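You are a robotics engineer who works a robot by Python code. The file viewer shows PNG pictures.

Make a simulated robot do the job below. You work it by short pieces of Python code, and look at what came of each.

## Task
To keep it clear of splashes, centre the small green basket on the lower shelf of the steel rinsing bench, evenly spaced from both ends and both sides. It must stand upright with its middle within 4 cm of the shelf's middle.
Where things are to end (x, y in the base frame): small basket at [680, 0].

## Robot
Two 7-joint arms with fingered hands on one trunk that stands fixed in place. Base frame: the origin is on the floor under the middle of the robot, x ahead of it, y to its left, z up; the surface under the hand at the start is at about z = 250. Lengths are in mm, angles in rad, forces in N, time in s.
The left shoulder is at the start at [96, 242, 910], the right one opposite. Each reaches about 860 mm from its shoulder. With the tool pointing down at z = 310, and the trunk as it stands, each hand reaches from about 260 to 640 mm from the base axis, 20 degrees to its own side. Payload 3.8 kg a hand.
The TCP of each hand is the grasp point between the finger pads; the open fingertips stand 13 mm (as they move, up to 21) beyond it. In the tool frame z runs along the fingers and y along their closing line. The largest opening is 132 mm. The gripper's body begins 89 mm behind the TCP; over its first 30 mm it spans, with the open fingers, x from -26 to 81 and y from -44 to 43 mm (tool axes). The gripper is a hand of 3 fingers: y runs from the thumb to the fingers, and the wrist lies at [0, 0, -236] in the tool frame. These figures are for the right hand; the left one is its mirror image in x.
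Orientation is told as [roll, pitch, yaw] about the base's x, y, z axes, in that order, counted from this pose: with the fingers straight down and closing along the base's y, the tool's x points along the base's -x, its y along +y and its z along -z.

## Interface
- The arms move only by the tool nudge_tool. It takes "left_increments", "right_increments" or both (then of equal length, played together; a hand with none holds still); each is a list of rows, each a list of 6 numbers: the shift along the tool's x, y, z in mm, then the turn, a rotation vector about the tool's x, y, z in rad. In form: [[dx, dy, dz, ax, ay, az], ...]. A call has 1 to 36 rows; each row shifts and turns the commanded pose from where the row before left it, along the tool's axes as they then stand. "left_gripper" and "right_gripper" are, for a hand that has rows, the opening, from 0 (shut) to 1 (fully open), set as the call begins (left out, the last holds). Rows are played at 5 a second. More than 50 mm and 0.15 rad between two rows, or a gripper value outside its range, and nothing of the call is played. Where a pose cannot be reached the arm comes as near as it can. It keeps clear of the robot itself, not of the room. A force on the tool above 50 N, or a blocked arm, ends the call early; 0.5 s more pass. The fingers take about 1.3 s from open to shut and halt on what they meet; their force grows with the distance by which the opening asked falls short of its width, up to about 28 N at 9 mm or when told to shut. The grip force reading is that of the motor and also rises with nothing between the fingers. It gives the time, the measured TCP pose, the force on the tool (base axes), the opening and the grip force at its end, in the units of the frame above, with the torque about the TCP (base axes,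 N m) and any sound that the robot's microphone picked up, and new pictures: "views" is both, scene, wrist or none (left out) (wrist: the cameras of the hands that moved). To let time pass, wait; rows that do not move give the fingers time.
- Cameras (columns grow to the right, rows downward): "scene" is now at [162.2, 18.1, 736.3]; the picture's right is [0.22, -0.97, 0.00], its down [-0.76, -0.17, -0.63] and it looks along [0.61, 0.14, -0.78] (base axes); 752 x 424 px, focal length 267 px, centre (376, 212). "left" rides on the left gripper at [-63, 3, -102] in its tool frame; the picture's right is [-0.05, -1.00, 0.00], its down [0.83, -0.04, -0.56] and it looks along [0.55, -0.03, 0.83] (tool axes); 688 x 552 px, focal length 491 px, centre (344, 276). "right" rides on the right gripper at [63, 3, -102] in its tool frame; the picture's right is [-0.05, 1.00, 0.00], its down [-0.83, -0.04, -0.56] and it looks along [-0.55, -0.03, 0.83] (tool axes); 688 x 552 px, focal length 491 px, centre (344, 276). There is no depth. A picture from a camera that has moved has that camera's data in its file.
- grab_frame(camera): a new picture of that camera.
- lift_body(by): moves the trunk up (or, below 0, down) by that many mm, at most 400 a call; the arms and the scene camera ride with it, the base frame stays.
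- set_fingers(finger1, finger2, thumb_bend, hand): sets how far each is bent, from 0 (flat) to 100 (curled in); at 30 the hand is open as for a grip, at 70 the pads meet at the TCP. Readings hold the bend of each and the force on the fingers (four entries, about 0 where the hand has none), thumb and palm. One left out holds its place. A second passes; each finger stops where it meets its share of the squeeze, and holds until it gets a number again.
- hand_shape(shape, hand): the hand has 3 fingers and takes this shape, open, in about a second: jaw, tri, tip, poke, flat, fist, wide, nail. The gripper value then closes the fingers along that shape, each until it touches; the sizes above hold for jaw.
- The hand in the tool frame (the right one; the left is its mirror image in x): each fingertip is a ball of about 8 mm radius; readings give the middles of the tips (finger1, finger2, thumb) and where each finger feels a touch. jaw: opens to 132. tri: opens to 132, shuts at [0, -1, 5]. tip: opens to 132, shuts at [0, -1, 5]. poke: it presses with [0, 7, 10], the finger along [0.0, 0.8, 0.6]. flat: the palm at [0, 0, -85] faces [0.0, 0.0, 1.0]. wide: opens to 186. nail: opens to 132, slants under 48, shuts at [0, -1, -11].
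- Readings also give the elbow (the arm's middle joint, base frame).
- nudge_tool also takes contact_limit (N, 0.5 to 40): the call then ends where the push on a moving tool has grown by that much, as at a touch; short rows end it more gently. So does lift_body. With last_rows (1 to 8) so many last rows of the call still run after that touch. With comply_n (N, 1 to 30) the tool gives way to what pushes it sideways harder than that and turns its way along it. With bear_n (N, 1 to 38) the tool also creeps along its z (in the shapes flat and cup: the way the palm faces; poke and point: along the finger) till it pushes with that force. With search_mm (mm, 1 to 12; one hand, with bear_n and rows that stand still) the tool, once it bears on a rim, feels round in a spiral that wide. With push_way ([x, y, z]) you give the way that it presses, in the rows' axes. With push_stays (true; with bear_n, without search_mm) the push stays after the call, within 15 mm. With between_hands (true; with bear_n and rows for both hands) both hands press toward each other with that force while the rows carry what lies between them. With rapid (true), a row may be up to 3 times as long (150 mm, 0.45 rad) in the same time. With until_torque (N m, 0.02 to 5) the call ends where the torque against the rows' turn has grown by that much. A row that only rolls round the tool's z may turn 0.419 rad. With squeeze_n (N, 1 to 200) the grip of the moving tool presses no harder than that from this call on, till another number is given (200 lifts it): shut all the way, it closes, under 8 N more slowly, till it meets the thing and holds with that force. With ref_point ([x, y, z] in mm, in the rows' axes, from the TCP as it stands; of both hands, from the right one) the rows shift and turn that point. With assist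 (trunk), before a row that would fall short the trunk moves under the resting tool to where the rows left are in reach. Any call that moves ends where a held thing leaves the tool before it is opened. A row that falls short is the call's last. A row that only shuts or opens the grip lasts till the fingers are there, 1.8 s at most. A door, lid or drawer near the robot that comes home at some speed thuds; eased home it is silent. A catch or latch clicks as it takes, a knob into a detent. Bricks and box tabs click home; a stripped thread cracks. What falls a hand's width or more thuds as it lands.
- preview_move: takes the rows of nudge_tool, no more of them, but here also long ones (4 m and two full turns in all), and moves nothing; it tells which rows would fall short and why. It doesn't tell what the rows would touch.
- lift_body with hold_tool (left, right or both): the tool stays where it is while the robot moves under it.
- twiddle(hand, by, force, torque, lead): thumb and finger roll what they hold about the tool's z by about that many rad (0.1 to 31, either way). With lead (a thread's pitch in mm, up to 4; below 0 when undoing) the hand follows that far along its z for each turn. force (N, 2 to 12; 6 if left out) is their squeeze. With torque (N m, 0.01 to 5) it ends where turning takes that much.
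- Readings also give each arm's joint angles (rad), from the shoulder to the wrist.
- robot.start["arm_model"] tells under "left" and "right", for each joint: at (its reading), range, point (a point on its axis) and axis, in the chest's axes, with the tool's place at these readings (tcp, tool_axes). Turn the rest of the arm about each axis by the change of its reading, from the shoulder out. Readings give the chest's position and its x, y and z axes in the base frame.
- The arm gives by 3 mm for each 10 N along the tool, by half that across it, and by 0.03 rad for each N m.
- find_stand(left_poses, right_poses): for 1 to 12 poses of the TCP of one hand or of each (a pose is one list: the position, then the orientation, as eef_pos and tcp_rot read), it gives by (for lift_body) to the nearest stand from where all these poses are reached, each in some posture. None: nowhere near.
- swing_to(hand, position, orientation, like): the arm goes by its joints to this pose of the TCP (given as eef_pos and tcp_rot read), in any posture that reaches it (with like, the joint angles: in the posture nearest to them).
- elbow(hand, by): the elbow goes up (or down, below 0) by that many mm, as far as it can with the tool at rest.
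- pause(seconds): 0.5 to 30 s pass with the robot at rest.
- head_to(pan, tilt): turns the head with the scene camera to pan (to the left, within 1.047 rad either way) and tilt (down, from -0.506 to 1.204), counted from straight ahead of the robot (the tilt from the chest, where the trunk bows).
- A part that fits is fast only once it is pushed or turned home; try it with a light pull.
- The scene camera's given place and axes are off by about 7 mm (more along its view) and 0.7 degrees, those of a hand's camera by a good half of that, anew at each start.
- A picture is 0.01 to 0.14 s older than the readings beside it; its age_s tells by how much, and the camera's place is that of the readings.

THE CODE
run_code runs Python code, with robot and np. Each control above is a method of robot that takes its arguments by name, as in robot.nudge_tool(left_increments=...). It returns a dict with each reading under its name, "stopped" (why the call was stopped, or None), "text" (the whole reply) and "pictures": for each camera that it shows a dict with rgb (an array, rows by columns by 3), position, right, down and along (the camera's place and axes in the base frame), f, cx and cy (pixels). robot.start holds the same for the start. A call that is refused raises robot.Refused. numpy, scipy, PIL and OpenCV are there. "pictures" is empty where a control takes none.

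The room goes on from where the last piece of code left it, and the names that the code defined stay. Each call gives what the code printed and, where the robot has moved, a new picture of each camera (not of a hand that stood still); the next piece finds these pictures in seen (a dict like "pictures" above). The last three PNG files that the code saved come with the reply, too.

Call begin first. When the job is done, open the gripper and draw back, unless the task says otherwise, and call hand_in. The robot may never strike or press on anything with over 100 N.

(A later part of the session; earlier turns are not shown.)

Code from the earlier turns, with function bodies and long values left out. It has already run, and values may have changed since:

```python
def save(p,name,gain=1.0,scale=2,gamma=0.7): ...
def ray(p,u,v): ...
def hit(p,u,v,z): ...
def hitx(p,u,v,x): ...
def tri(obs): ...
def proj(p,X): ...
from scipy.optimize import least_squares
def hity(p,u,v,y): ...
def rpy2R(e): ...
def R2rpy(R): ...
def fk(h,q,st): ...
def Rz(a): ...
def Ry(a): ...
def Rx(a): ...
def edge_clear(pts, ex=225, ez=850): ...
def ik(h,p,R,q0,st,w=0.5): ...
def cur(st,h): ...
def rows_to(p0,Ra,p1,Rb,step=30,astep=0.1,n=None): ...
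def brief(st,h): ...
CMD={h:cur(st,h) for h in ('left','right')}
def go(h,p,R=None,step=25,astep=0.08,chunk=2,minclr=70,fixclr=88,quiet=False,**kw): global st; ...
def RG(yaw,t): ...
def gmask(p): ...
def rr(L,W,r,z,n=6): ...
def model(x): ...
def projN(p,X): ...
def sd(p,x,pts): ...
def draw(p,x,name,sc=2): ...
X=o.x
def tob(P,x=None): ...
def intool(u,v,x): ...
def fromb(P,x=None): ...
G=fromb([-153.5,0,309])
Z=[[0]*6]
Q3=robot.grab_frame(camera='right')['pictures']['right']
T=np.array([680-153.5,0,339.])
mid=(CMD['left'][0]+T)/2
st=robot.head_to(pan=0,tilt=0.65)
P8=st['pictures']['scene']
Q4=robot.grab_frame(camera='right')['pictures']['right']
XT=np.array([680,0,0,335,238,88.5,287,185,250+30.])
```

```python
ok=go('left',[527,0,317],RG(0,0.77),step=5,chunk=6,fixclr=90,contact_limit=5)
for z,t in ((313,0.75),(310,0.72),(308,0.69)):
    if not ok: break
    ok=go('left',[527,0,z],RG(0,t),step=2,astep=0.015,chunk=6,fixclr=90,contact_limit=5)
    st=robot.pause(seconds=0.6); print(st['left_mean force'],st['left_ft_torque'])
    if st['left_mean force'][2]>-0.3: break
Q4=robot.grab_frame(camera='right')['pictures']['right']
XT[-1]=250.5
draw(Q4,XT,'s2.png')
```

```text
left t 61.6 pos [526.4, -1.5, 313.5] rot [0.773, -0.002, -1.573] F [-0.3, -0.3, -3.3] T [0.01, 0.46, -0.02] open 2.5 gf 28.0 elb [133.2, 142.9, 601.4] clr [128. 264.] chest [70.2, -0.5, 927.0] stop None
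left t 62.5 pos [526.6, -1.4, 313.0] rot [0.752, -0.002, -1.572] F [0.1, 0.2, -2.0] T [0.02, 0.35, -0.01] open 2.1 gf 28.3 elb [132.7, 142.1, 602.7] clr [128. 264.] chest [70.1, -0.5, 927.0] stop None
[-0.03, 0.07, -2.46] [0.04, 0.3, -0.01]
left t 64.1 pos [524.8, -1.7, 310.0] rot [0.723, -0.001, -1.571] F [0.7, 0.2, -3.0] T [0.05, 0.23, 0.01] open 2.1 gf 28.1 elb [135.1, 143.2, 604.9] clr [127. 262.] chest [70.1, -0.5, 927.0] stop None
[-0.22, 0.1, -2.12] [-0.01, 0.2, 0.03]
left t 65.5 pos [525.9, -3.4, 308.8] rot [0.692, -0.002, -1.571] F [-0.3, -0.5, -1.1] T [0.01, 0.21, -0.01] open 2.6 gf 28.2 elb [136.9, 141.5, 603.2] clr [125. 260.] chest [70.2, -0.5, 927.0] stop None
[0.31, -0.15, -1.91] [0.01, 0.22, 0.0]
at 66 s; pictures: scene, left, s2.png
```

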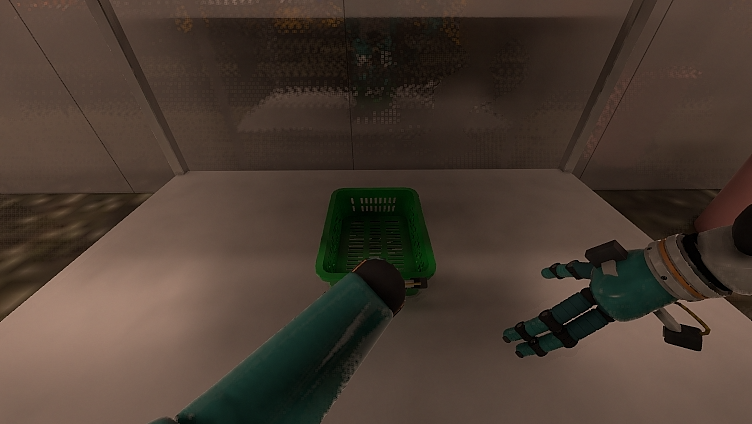

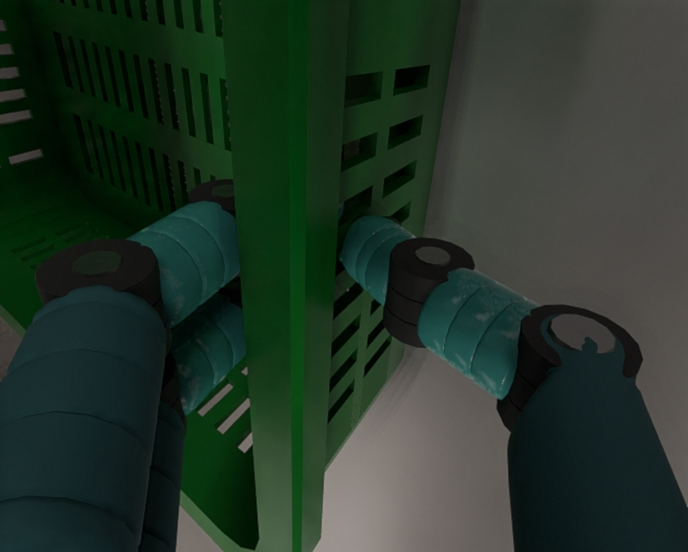

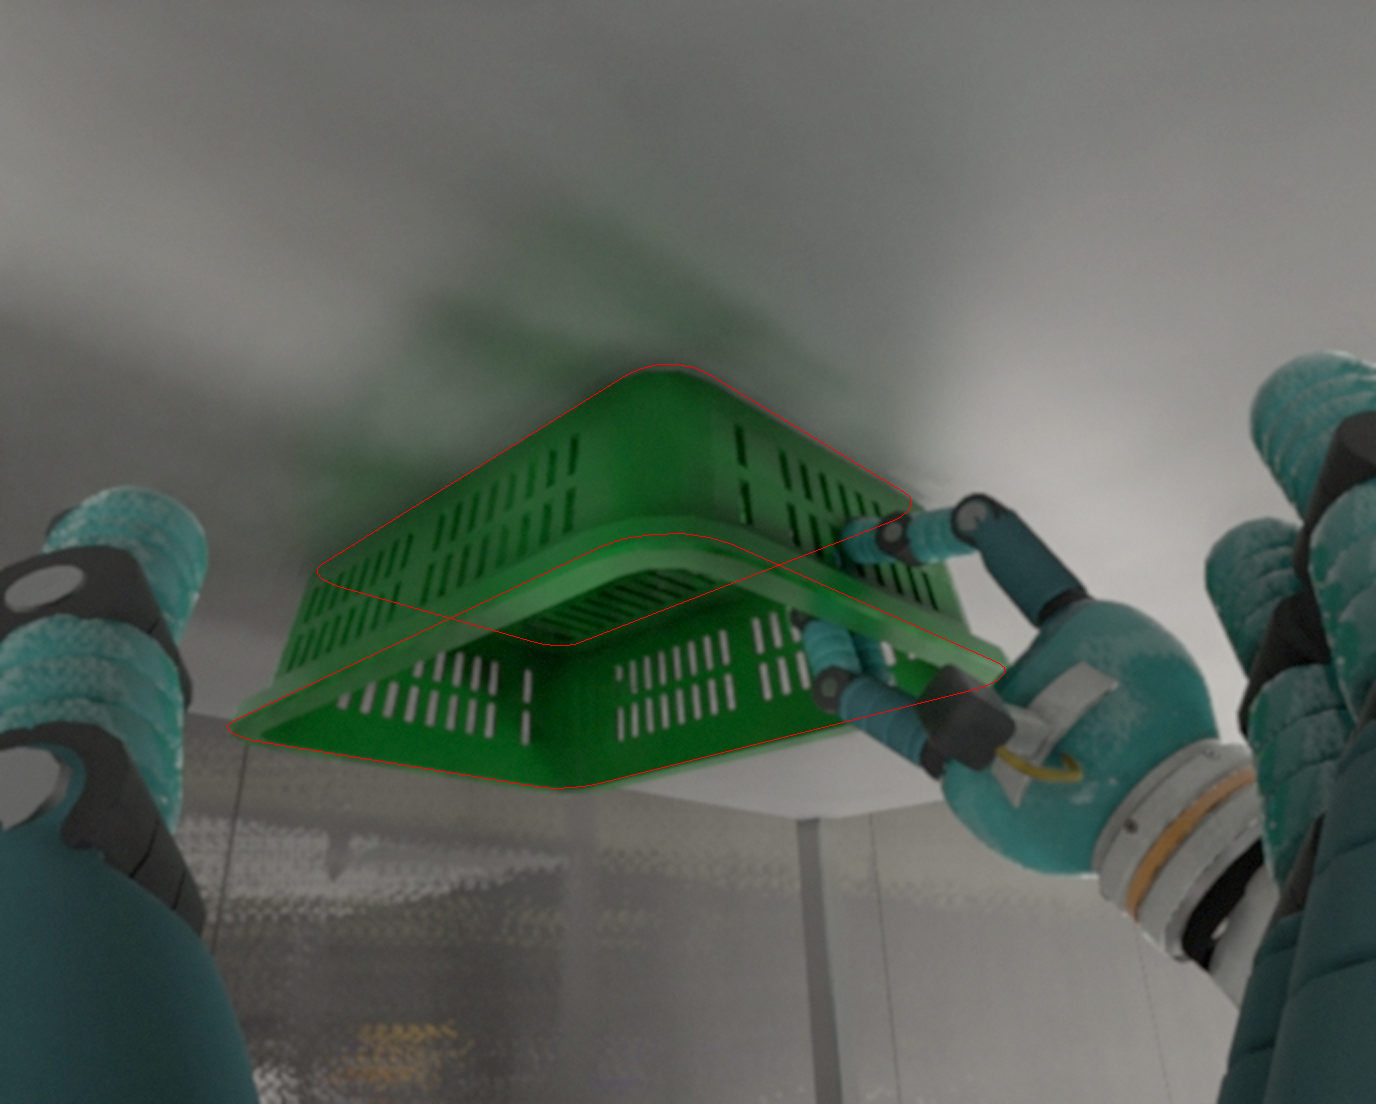

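```python
down=False
for z in (306.5,305,303.5,302):
    ok=go('left',[527,0,z],RG(0,0.66),step=2,astep=0.015,chunk=6,fixclr=90,contact_limit=5)
    st=robot.pause(seconds=0.6); print(st['left_mean force'],st['left_ft_torque'])
    if st['left_mean force'][2]>-0.5 or not ok: down=True;break
print(down)
if down:
    st=robot.nudge_tool(left_increments=Z*2,left_gripper=0.15); brief(st,'left')
    st=robot.nudge_tool(left_increments=Z*2,left_gripper=0.55); brief(st,'left'); print(st['left_finger forces'])
```

```text
left t 66.8 pos [526.9, -2.7, 307.3] rot [0.662, -0.003, -1.57] F [-1.3, 1.4, 2.5] T [0.02, 0.17, 0.04] open 2.6 gf 28.5 elb [144.3, 142.9, 606.5] clr [124. 258.] chest [69.9, -0.5, 927.0] stop None
[-0.33, 0.5, 2.45] [-0.01, 0.19, -0.01]
True
left t 69.7 pos [526.4, -2.6, 307.6] rot [0.659, -0.001, -1.569] F [0.4, 1.1, -0.9] T [0.02, -0.03, 0.01] open 21.9 gf 0.0 elb [144.7, 142.1, 604.6] clr [124. 258.] chest [70.0, -0.5, 927.0] stop None
left t 70.8 pos [526.4, -2.5, 307.7] rot [0.659, -0.001, -1.569] F [-0.5, 0.4, 0.3] T [0.01, -0.03, 0.03] open 70.8 gf 0.0 elb [144.7, 142.1, 604.6] clr [124. 258.] chest [70.0, -0.5, 927.0] stop None
[0.1, 0.1, 0.1, 0.1, 0.0, 0.0]
at 71 s; pictures: scene, left
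```

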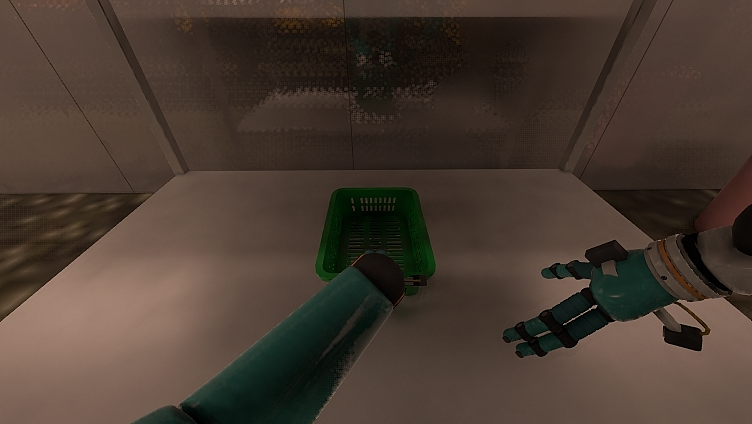

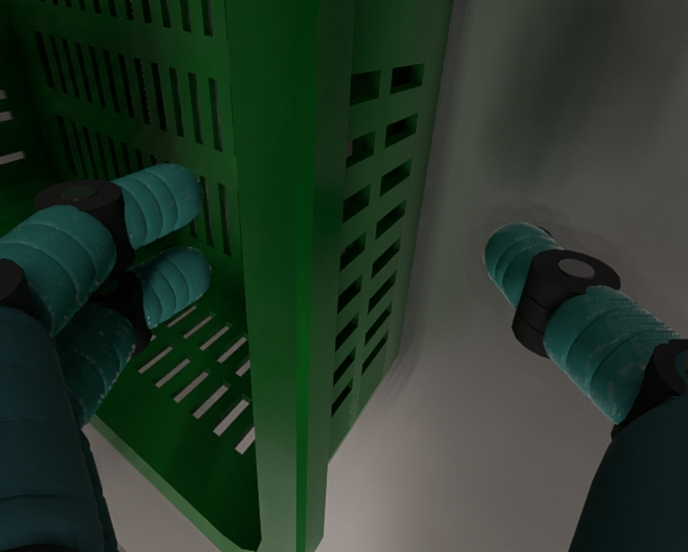

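```python
ok=go('left',[527-27,0,392],RG(0,0.66),step=10,chunk=5,fixclr=90,contact_limit=4)
if ok: ok=go('left',[420,260,420],RG(-0.15,0.5),step=25,chunk=3,fixclr=105)
if ok: st=robot.nudge_tool(left_increments=Z,left_gripper=1.0); brief(st,'left')
P9=robot.grab_frame(camera='scene')['pictures']['scene']
Q5=robot.grab_frame(camera='right')['pictures']['right']
for p_ in (P9,Q5):
    c=gmask(p_)
    o=least_squares(lambda x:sd(p_,np.r_[x,XT[3:]],c),[680,0,0.],loss='soft_l1',x_scale=[1,1,.005]); print(o.x,np.median(np.abs(o.fun)))
print('shelf back corners',hit(P9,175,175,250),hit(P9,572,173,250),'side edges',hit(P9,0,320,250))
draw(P9,XT,'s1.png');draw(Q5,XT,'s2.png')
```

```text
left t 73.3 pos [513.7, 1.6, 354.3] rot [0.659, -0.001, -1.569] F [0.0, 0.0, 0.6] T [0.02, 0.01, 0.04] open 70.8 gf 0.1 elb [117.7, 152.5, 599.6] clr [133. 268.] chest [70.1, -0.5, 926.6] stop None
left t 75.5 pos [498.6, -0.1, 391.3] rot [0.659, -0.001, -1.569] F [0.0, -0.8, -0.4] T [-0.02, -0.03, -0.04] open 70.8 gf 0.0 elb [99.9, 155.0, 596.9] clr [139. 260.] chest [70.0, -0.5, 926.8] stop None
left t 76.6 pos [477.2, 68.0, 399.2] rot [0.622, 0.004, -1.616] F [-0.2, -0.5, -0.8] T [0.01, 0.02, -0.02] open 70.8 gf 0.0 elb [69.0, 199.9, 592.0] clr [149. 258.] chest [70.1, -0.6, 926.8] stop None
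left t 77.6 pos [455.3, 138.9, 405.6] rot [0.572, 0.002, -1.655] F [0.1, -0.6, -0.7] T [0.04, 0.02, 0.01] open 70.8 gf 0.0 elb [48.3, 259.8, 590.8] clr [156. 246.] chest [70.6, -0.9, 925.9] stop None
left t 78.7 pos [429.9, 210.2, 414.0] rot [0.529, -0.003, -1.695] F [-0.1, -0.3, 0.4] T [-0.05, -0.03, -0.04] open 70.8 gf 0.0 elb [24.3, 317.7, 600.1] clr [162. 232.] chest [70.6, -0.7, 925.9] stop None
left t 79.7 pos [420.3, 255.7, 417.7] rot [0.506, -0.007, -1.718] F [0.5, -0.1, 1.2] T [0.03, 0.02, 0.04] open 70.8 gf 0.1 elb [18.3, 349.8, 614.0] clr [166. 226.] chest [70.7, -0.8, 925.9] stop None
left t 80.8 pos [420.3, 255.7, 417.7] rot [0.504, -0.005, -1.717] F [0.0, -0.4, 1.1] T [-0.02, 0.02, 0.02] open 131.7 gf 0.1 elb [18.3, 349.8, 614.0] clr [166. 226.] chest [70.6, -0.8, 925.9] stop None
[681.616   4.401   0.014] 0.770138818662673
[683.391   0.304   0.006] 1.3102885333252203
shelf back corners [1077.18   773.482  250.   ] [1094.734 -760.995  250.   ] side edges [476.683 771.283 250.   ]
at 81 s; pictures: scene, left, s1.png, s2.png
```

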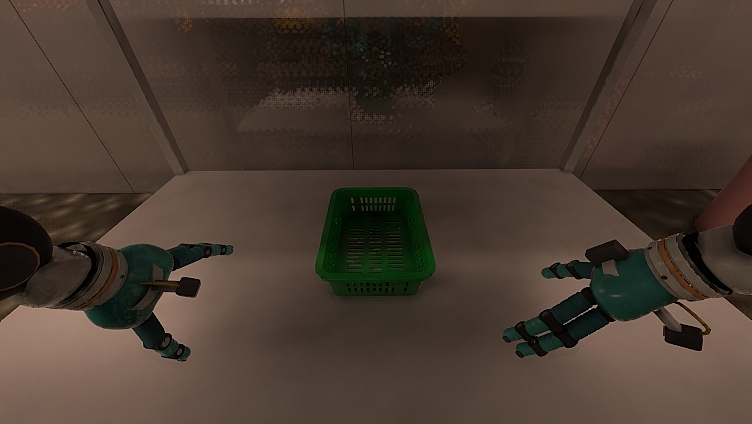

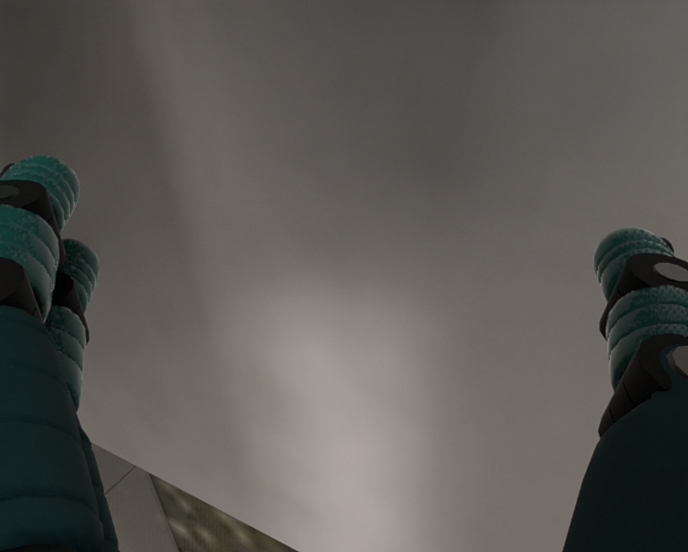

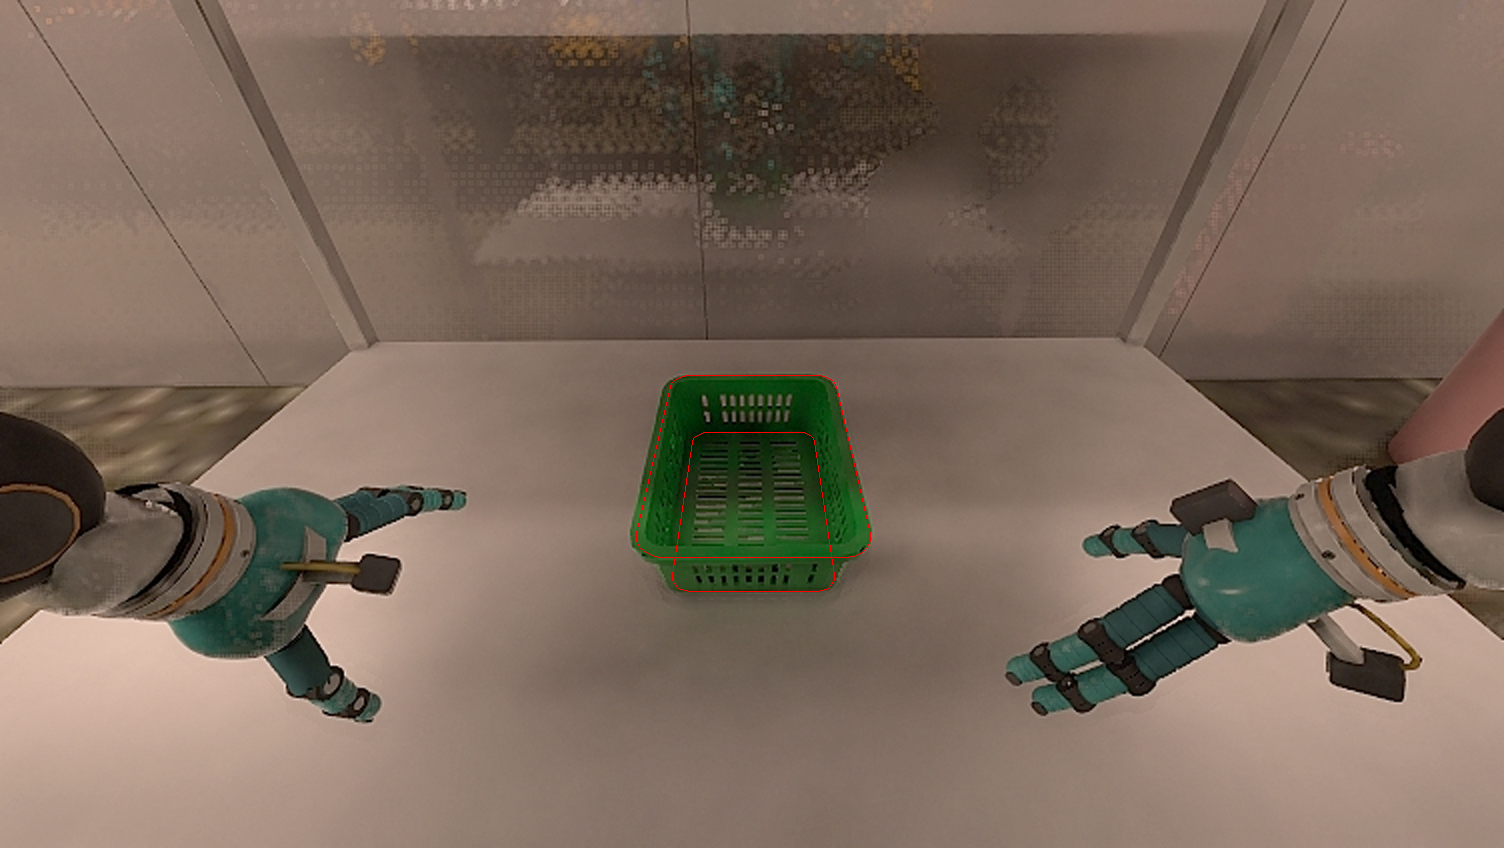

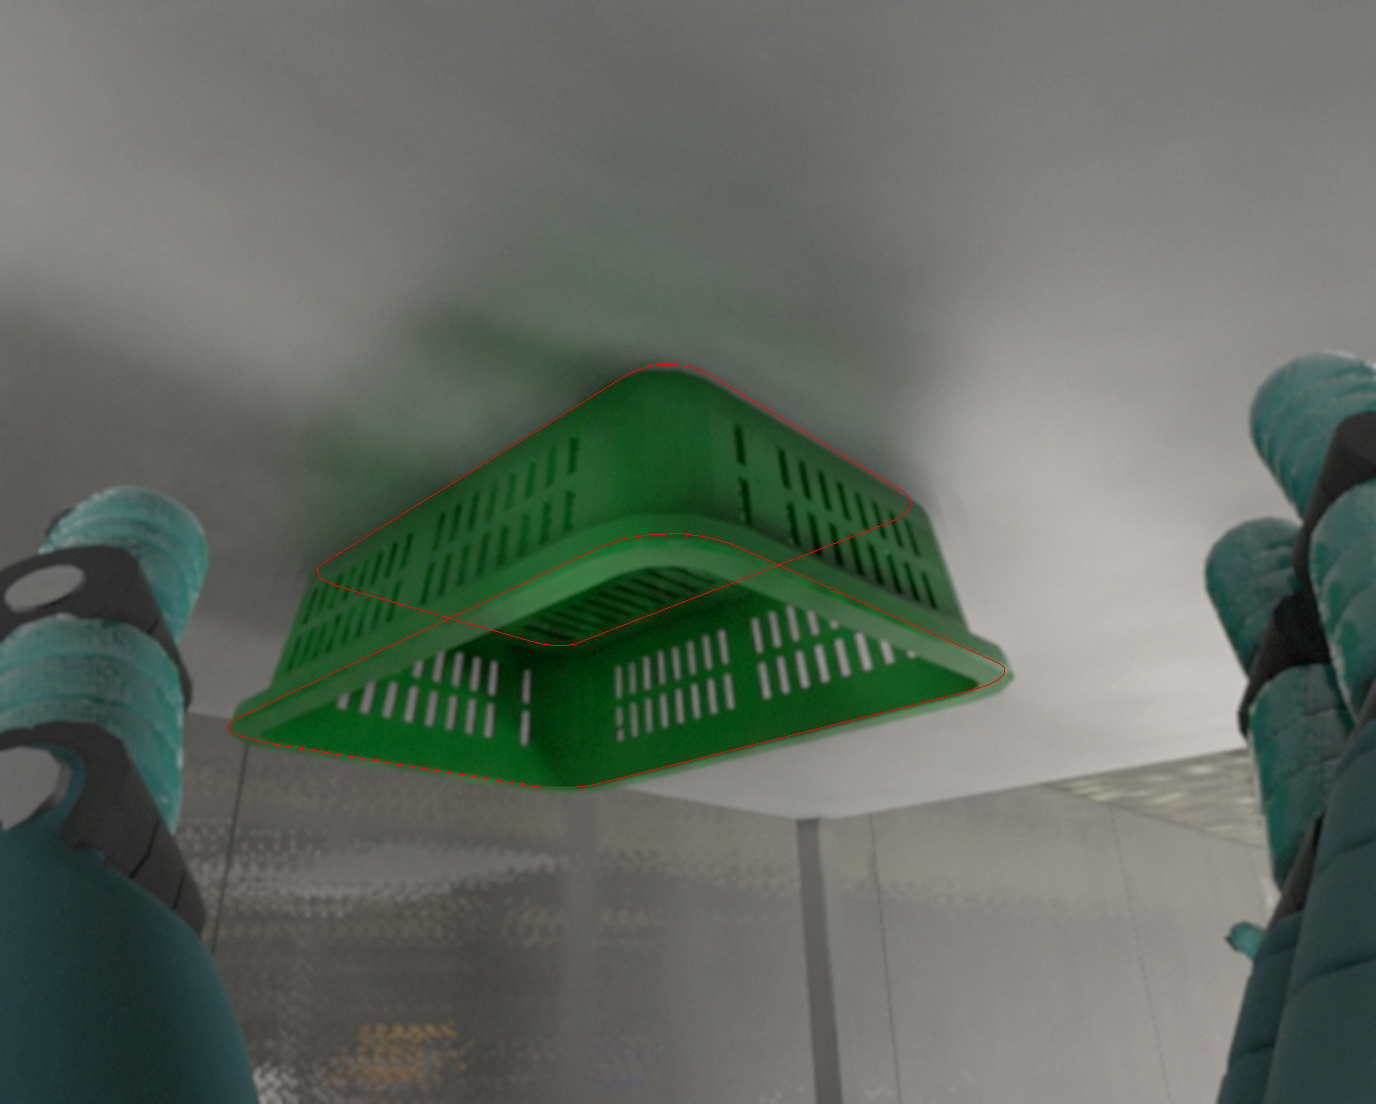

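Request:
hand_in()

```text
Handed in.
```

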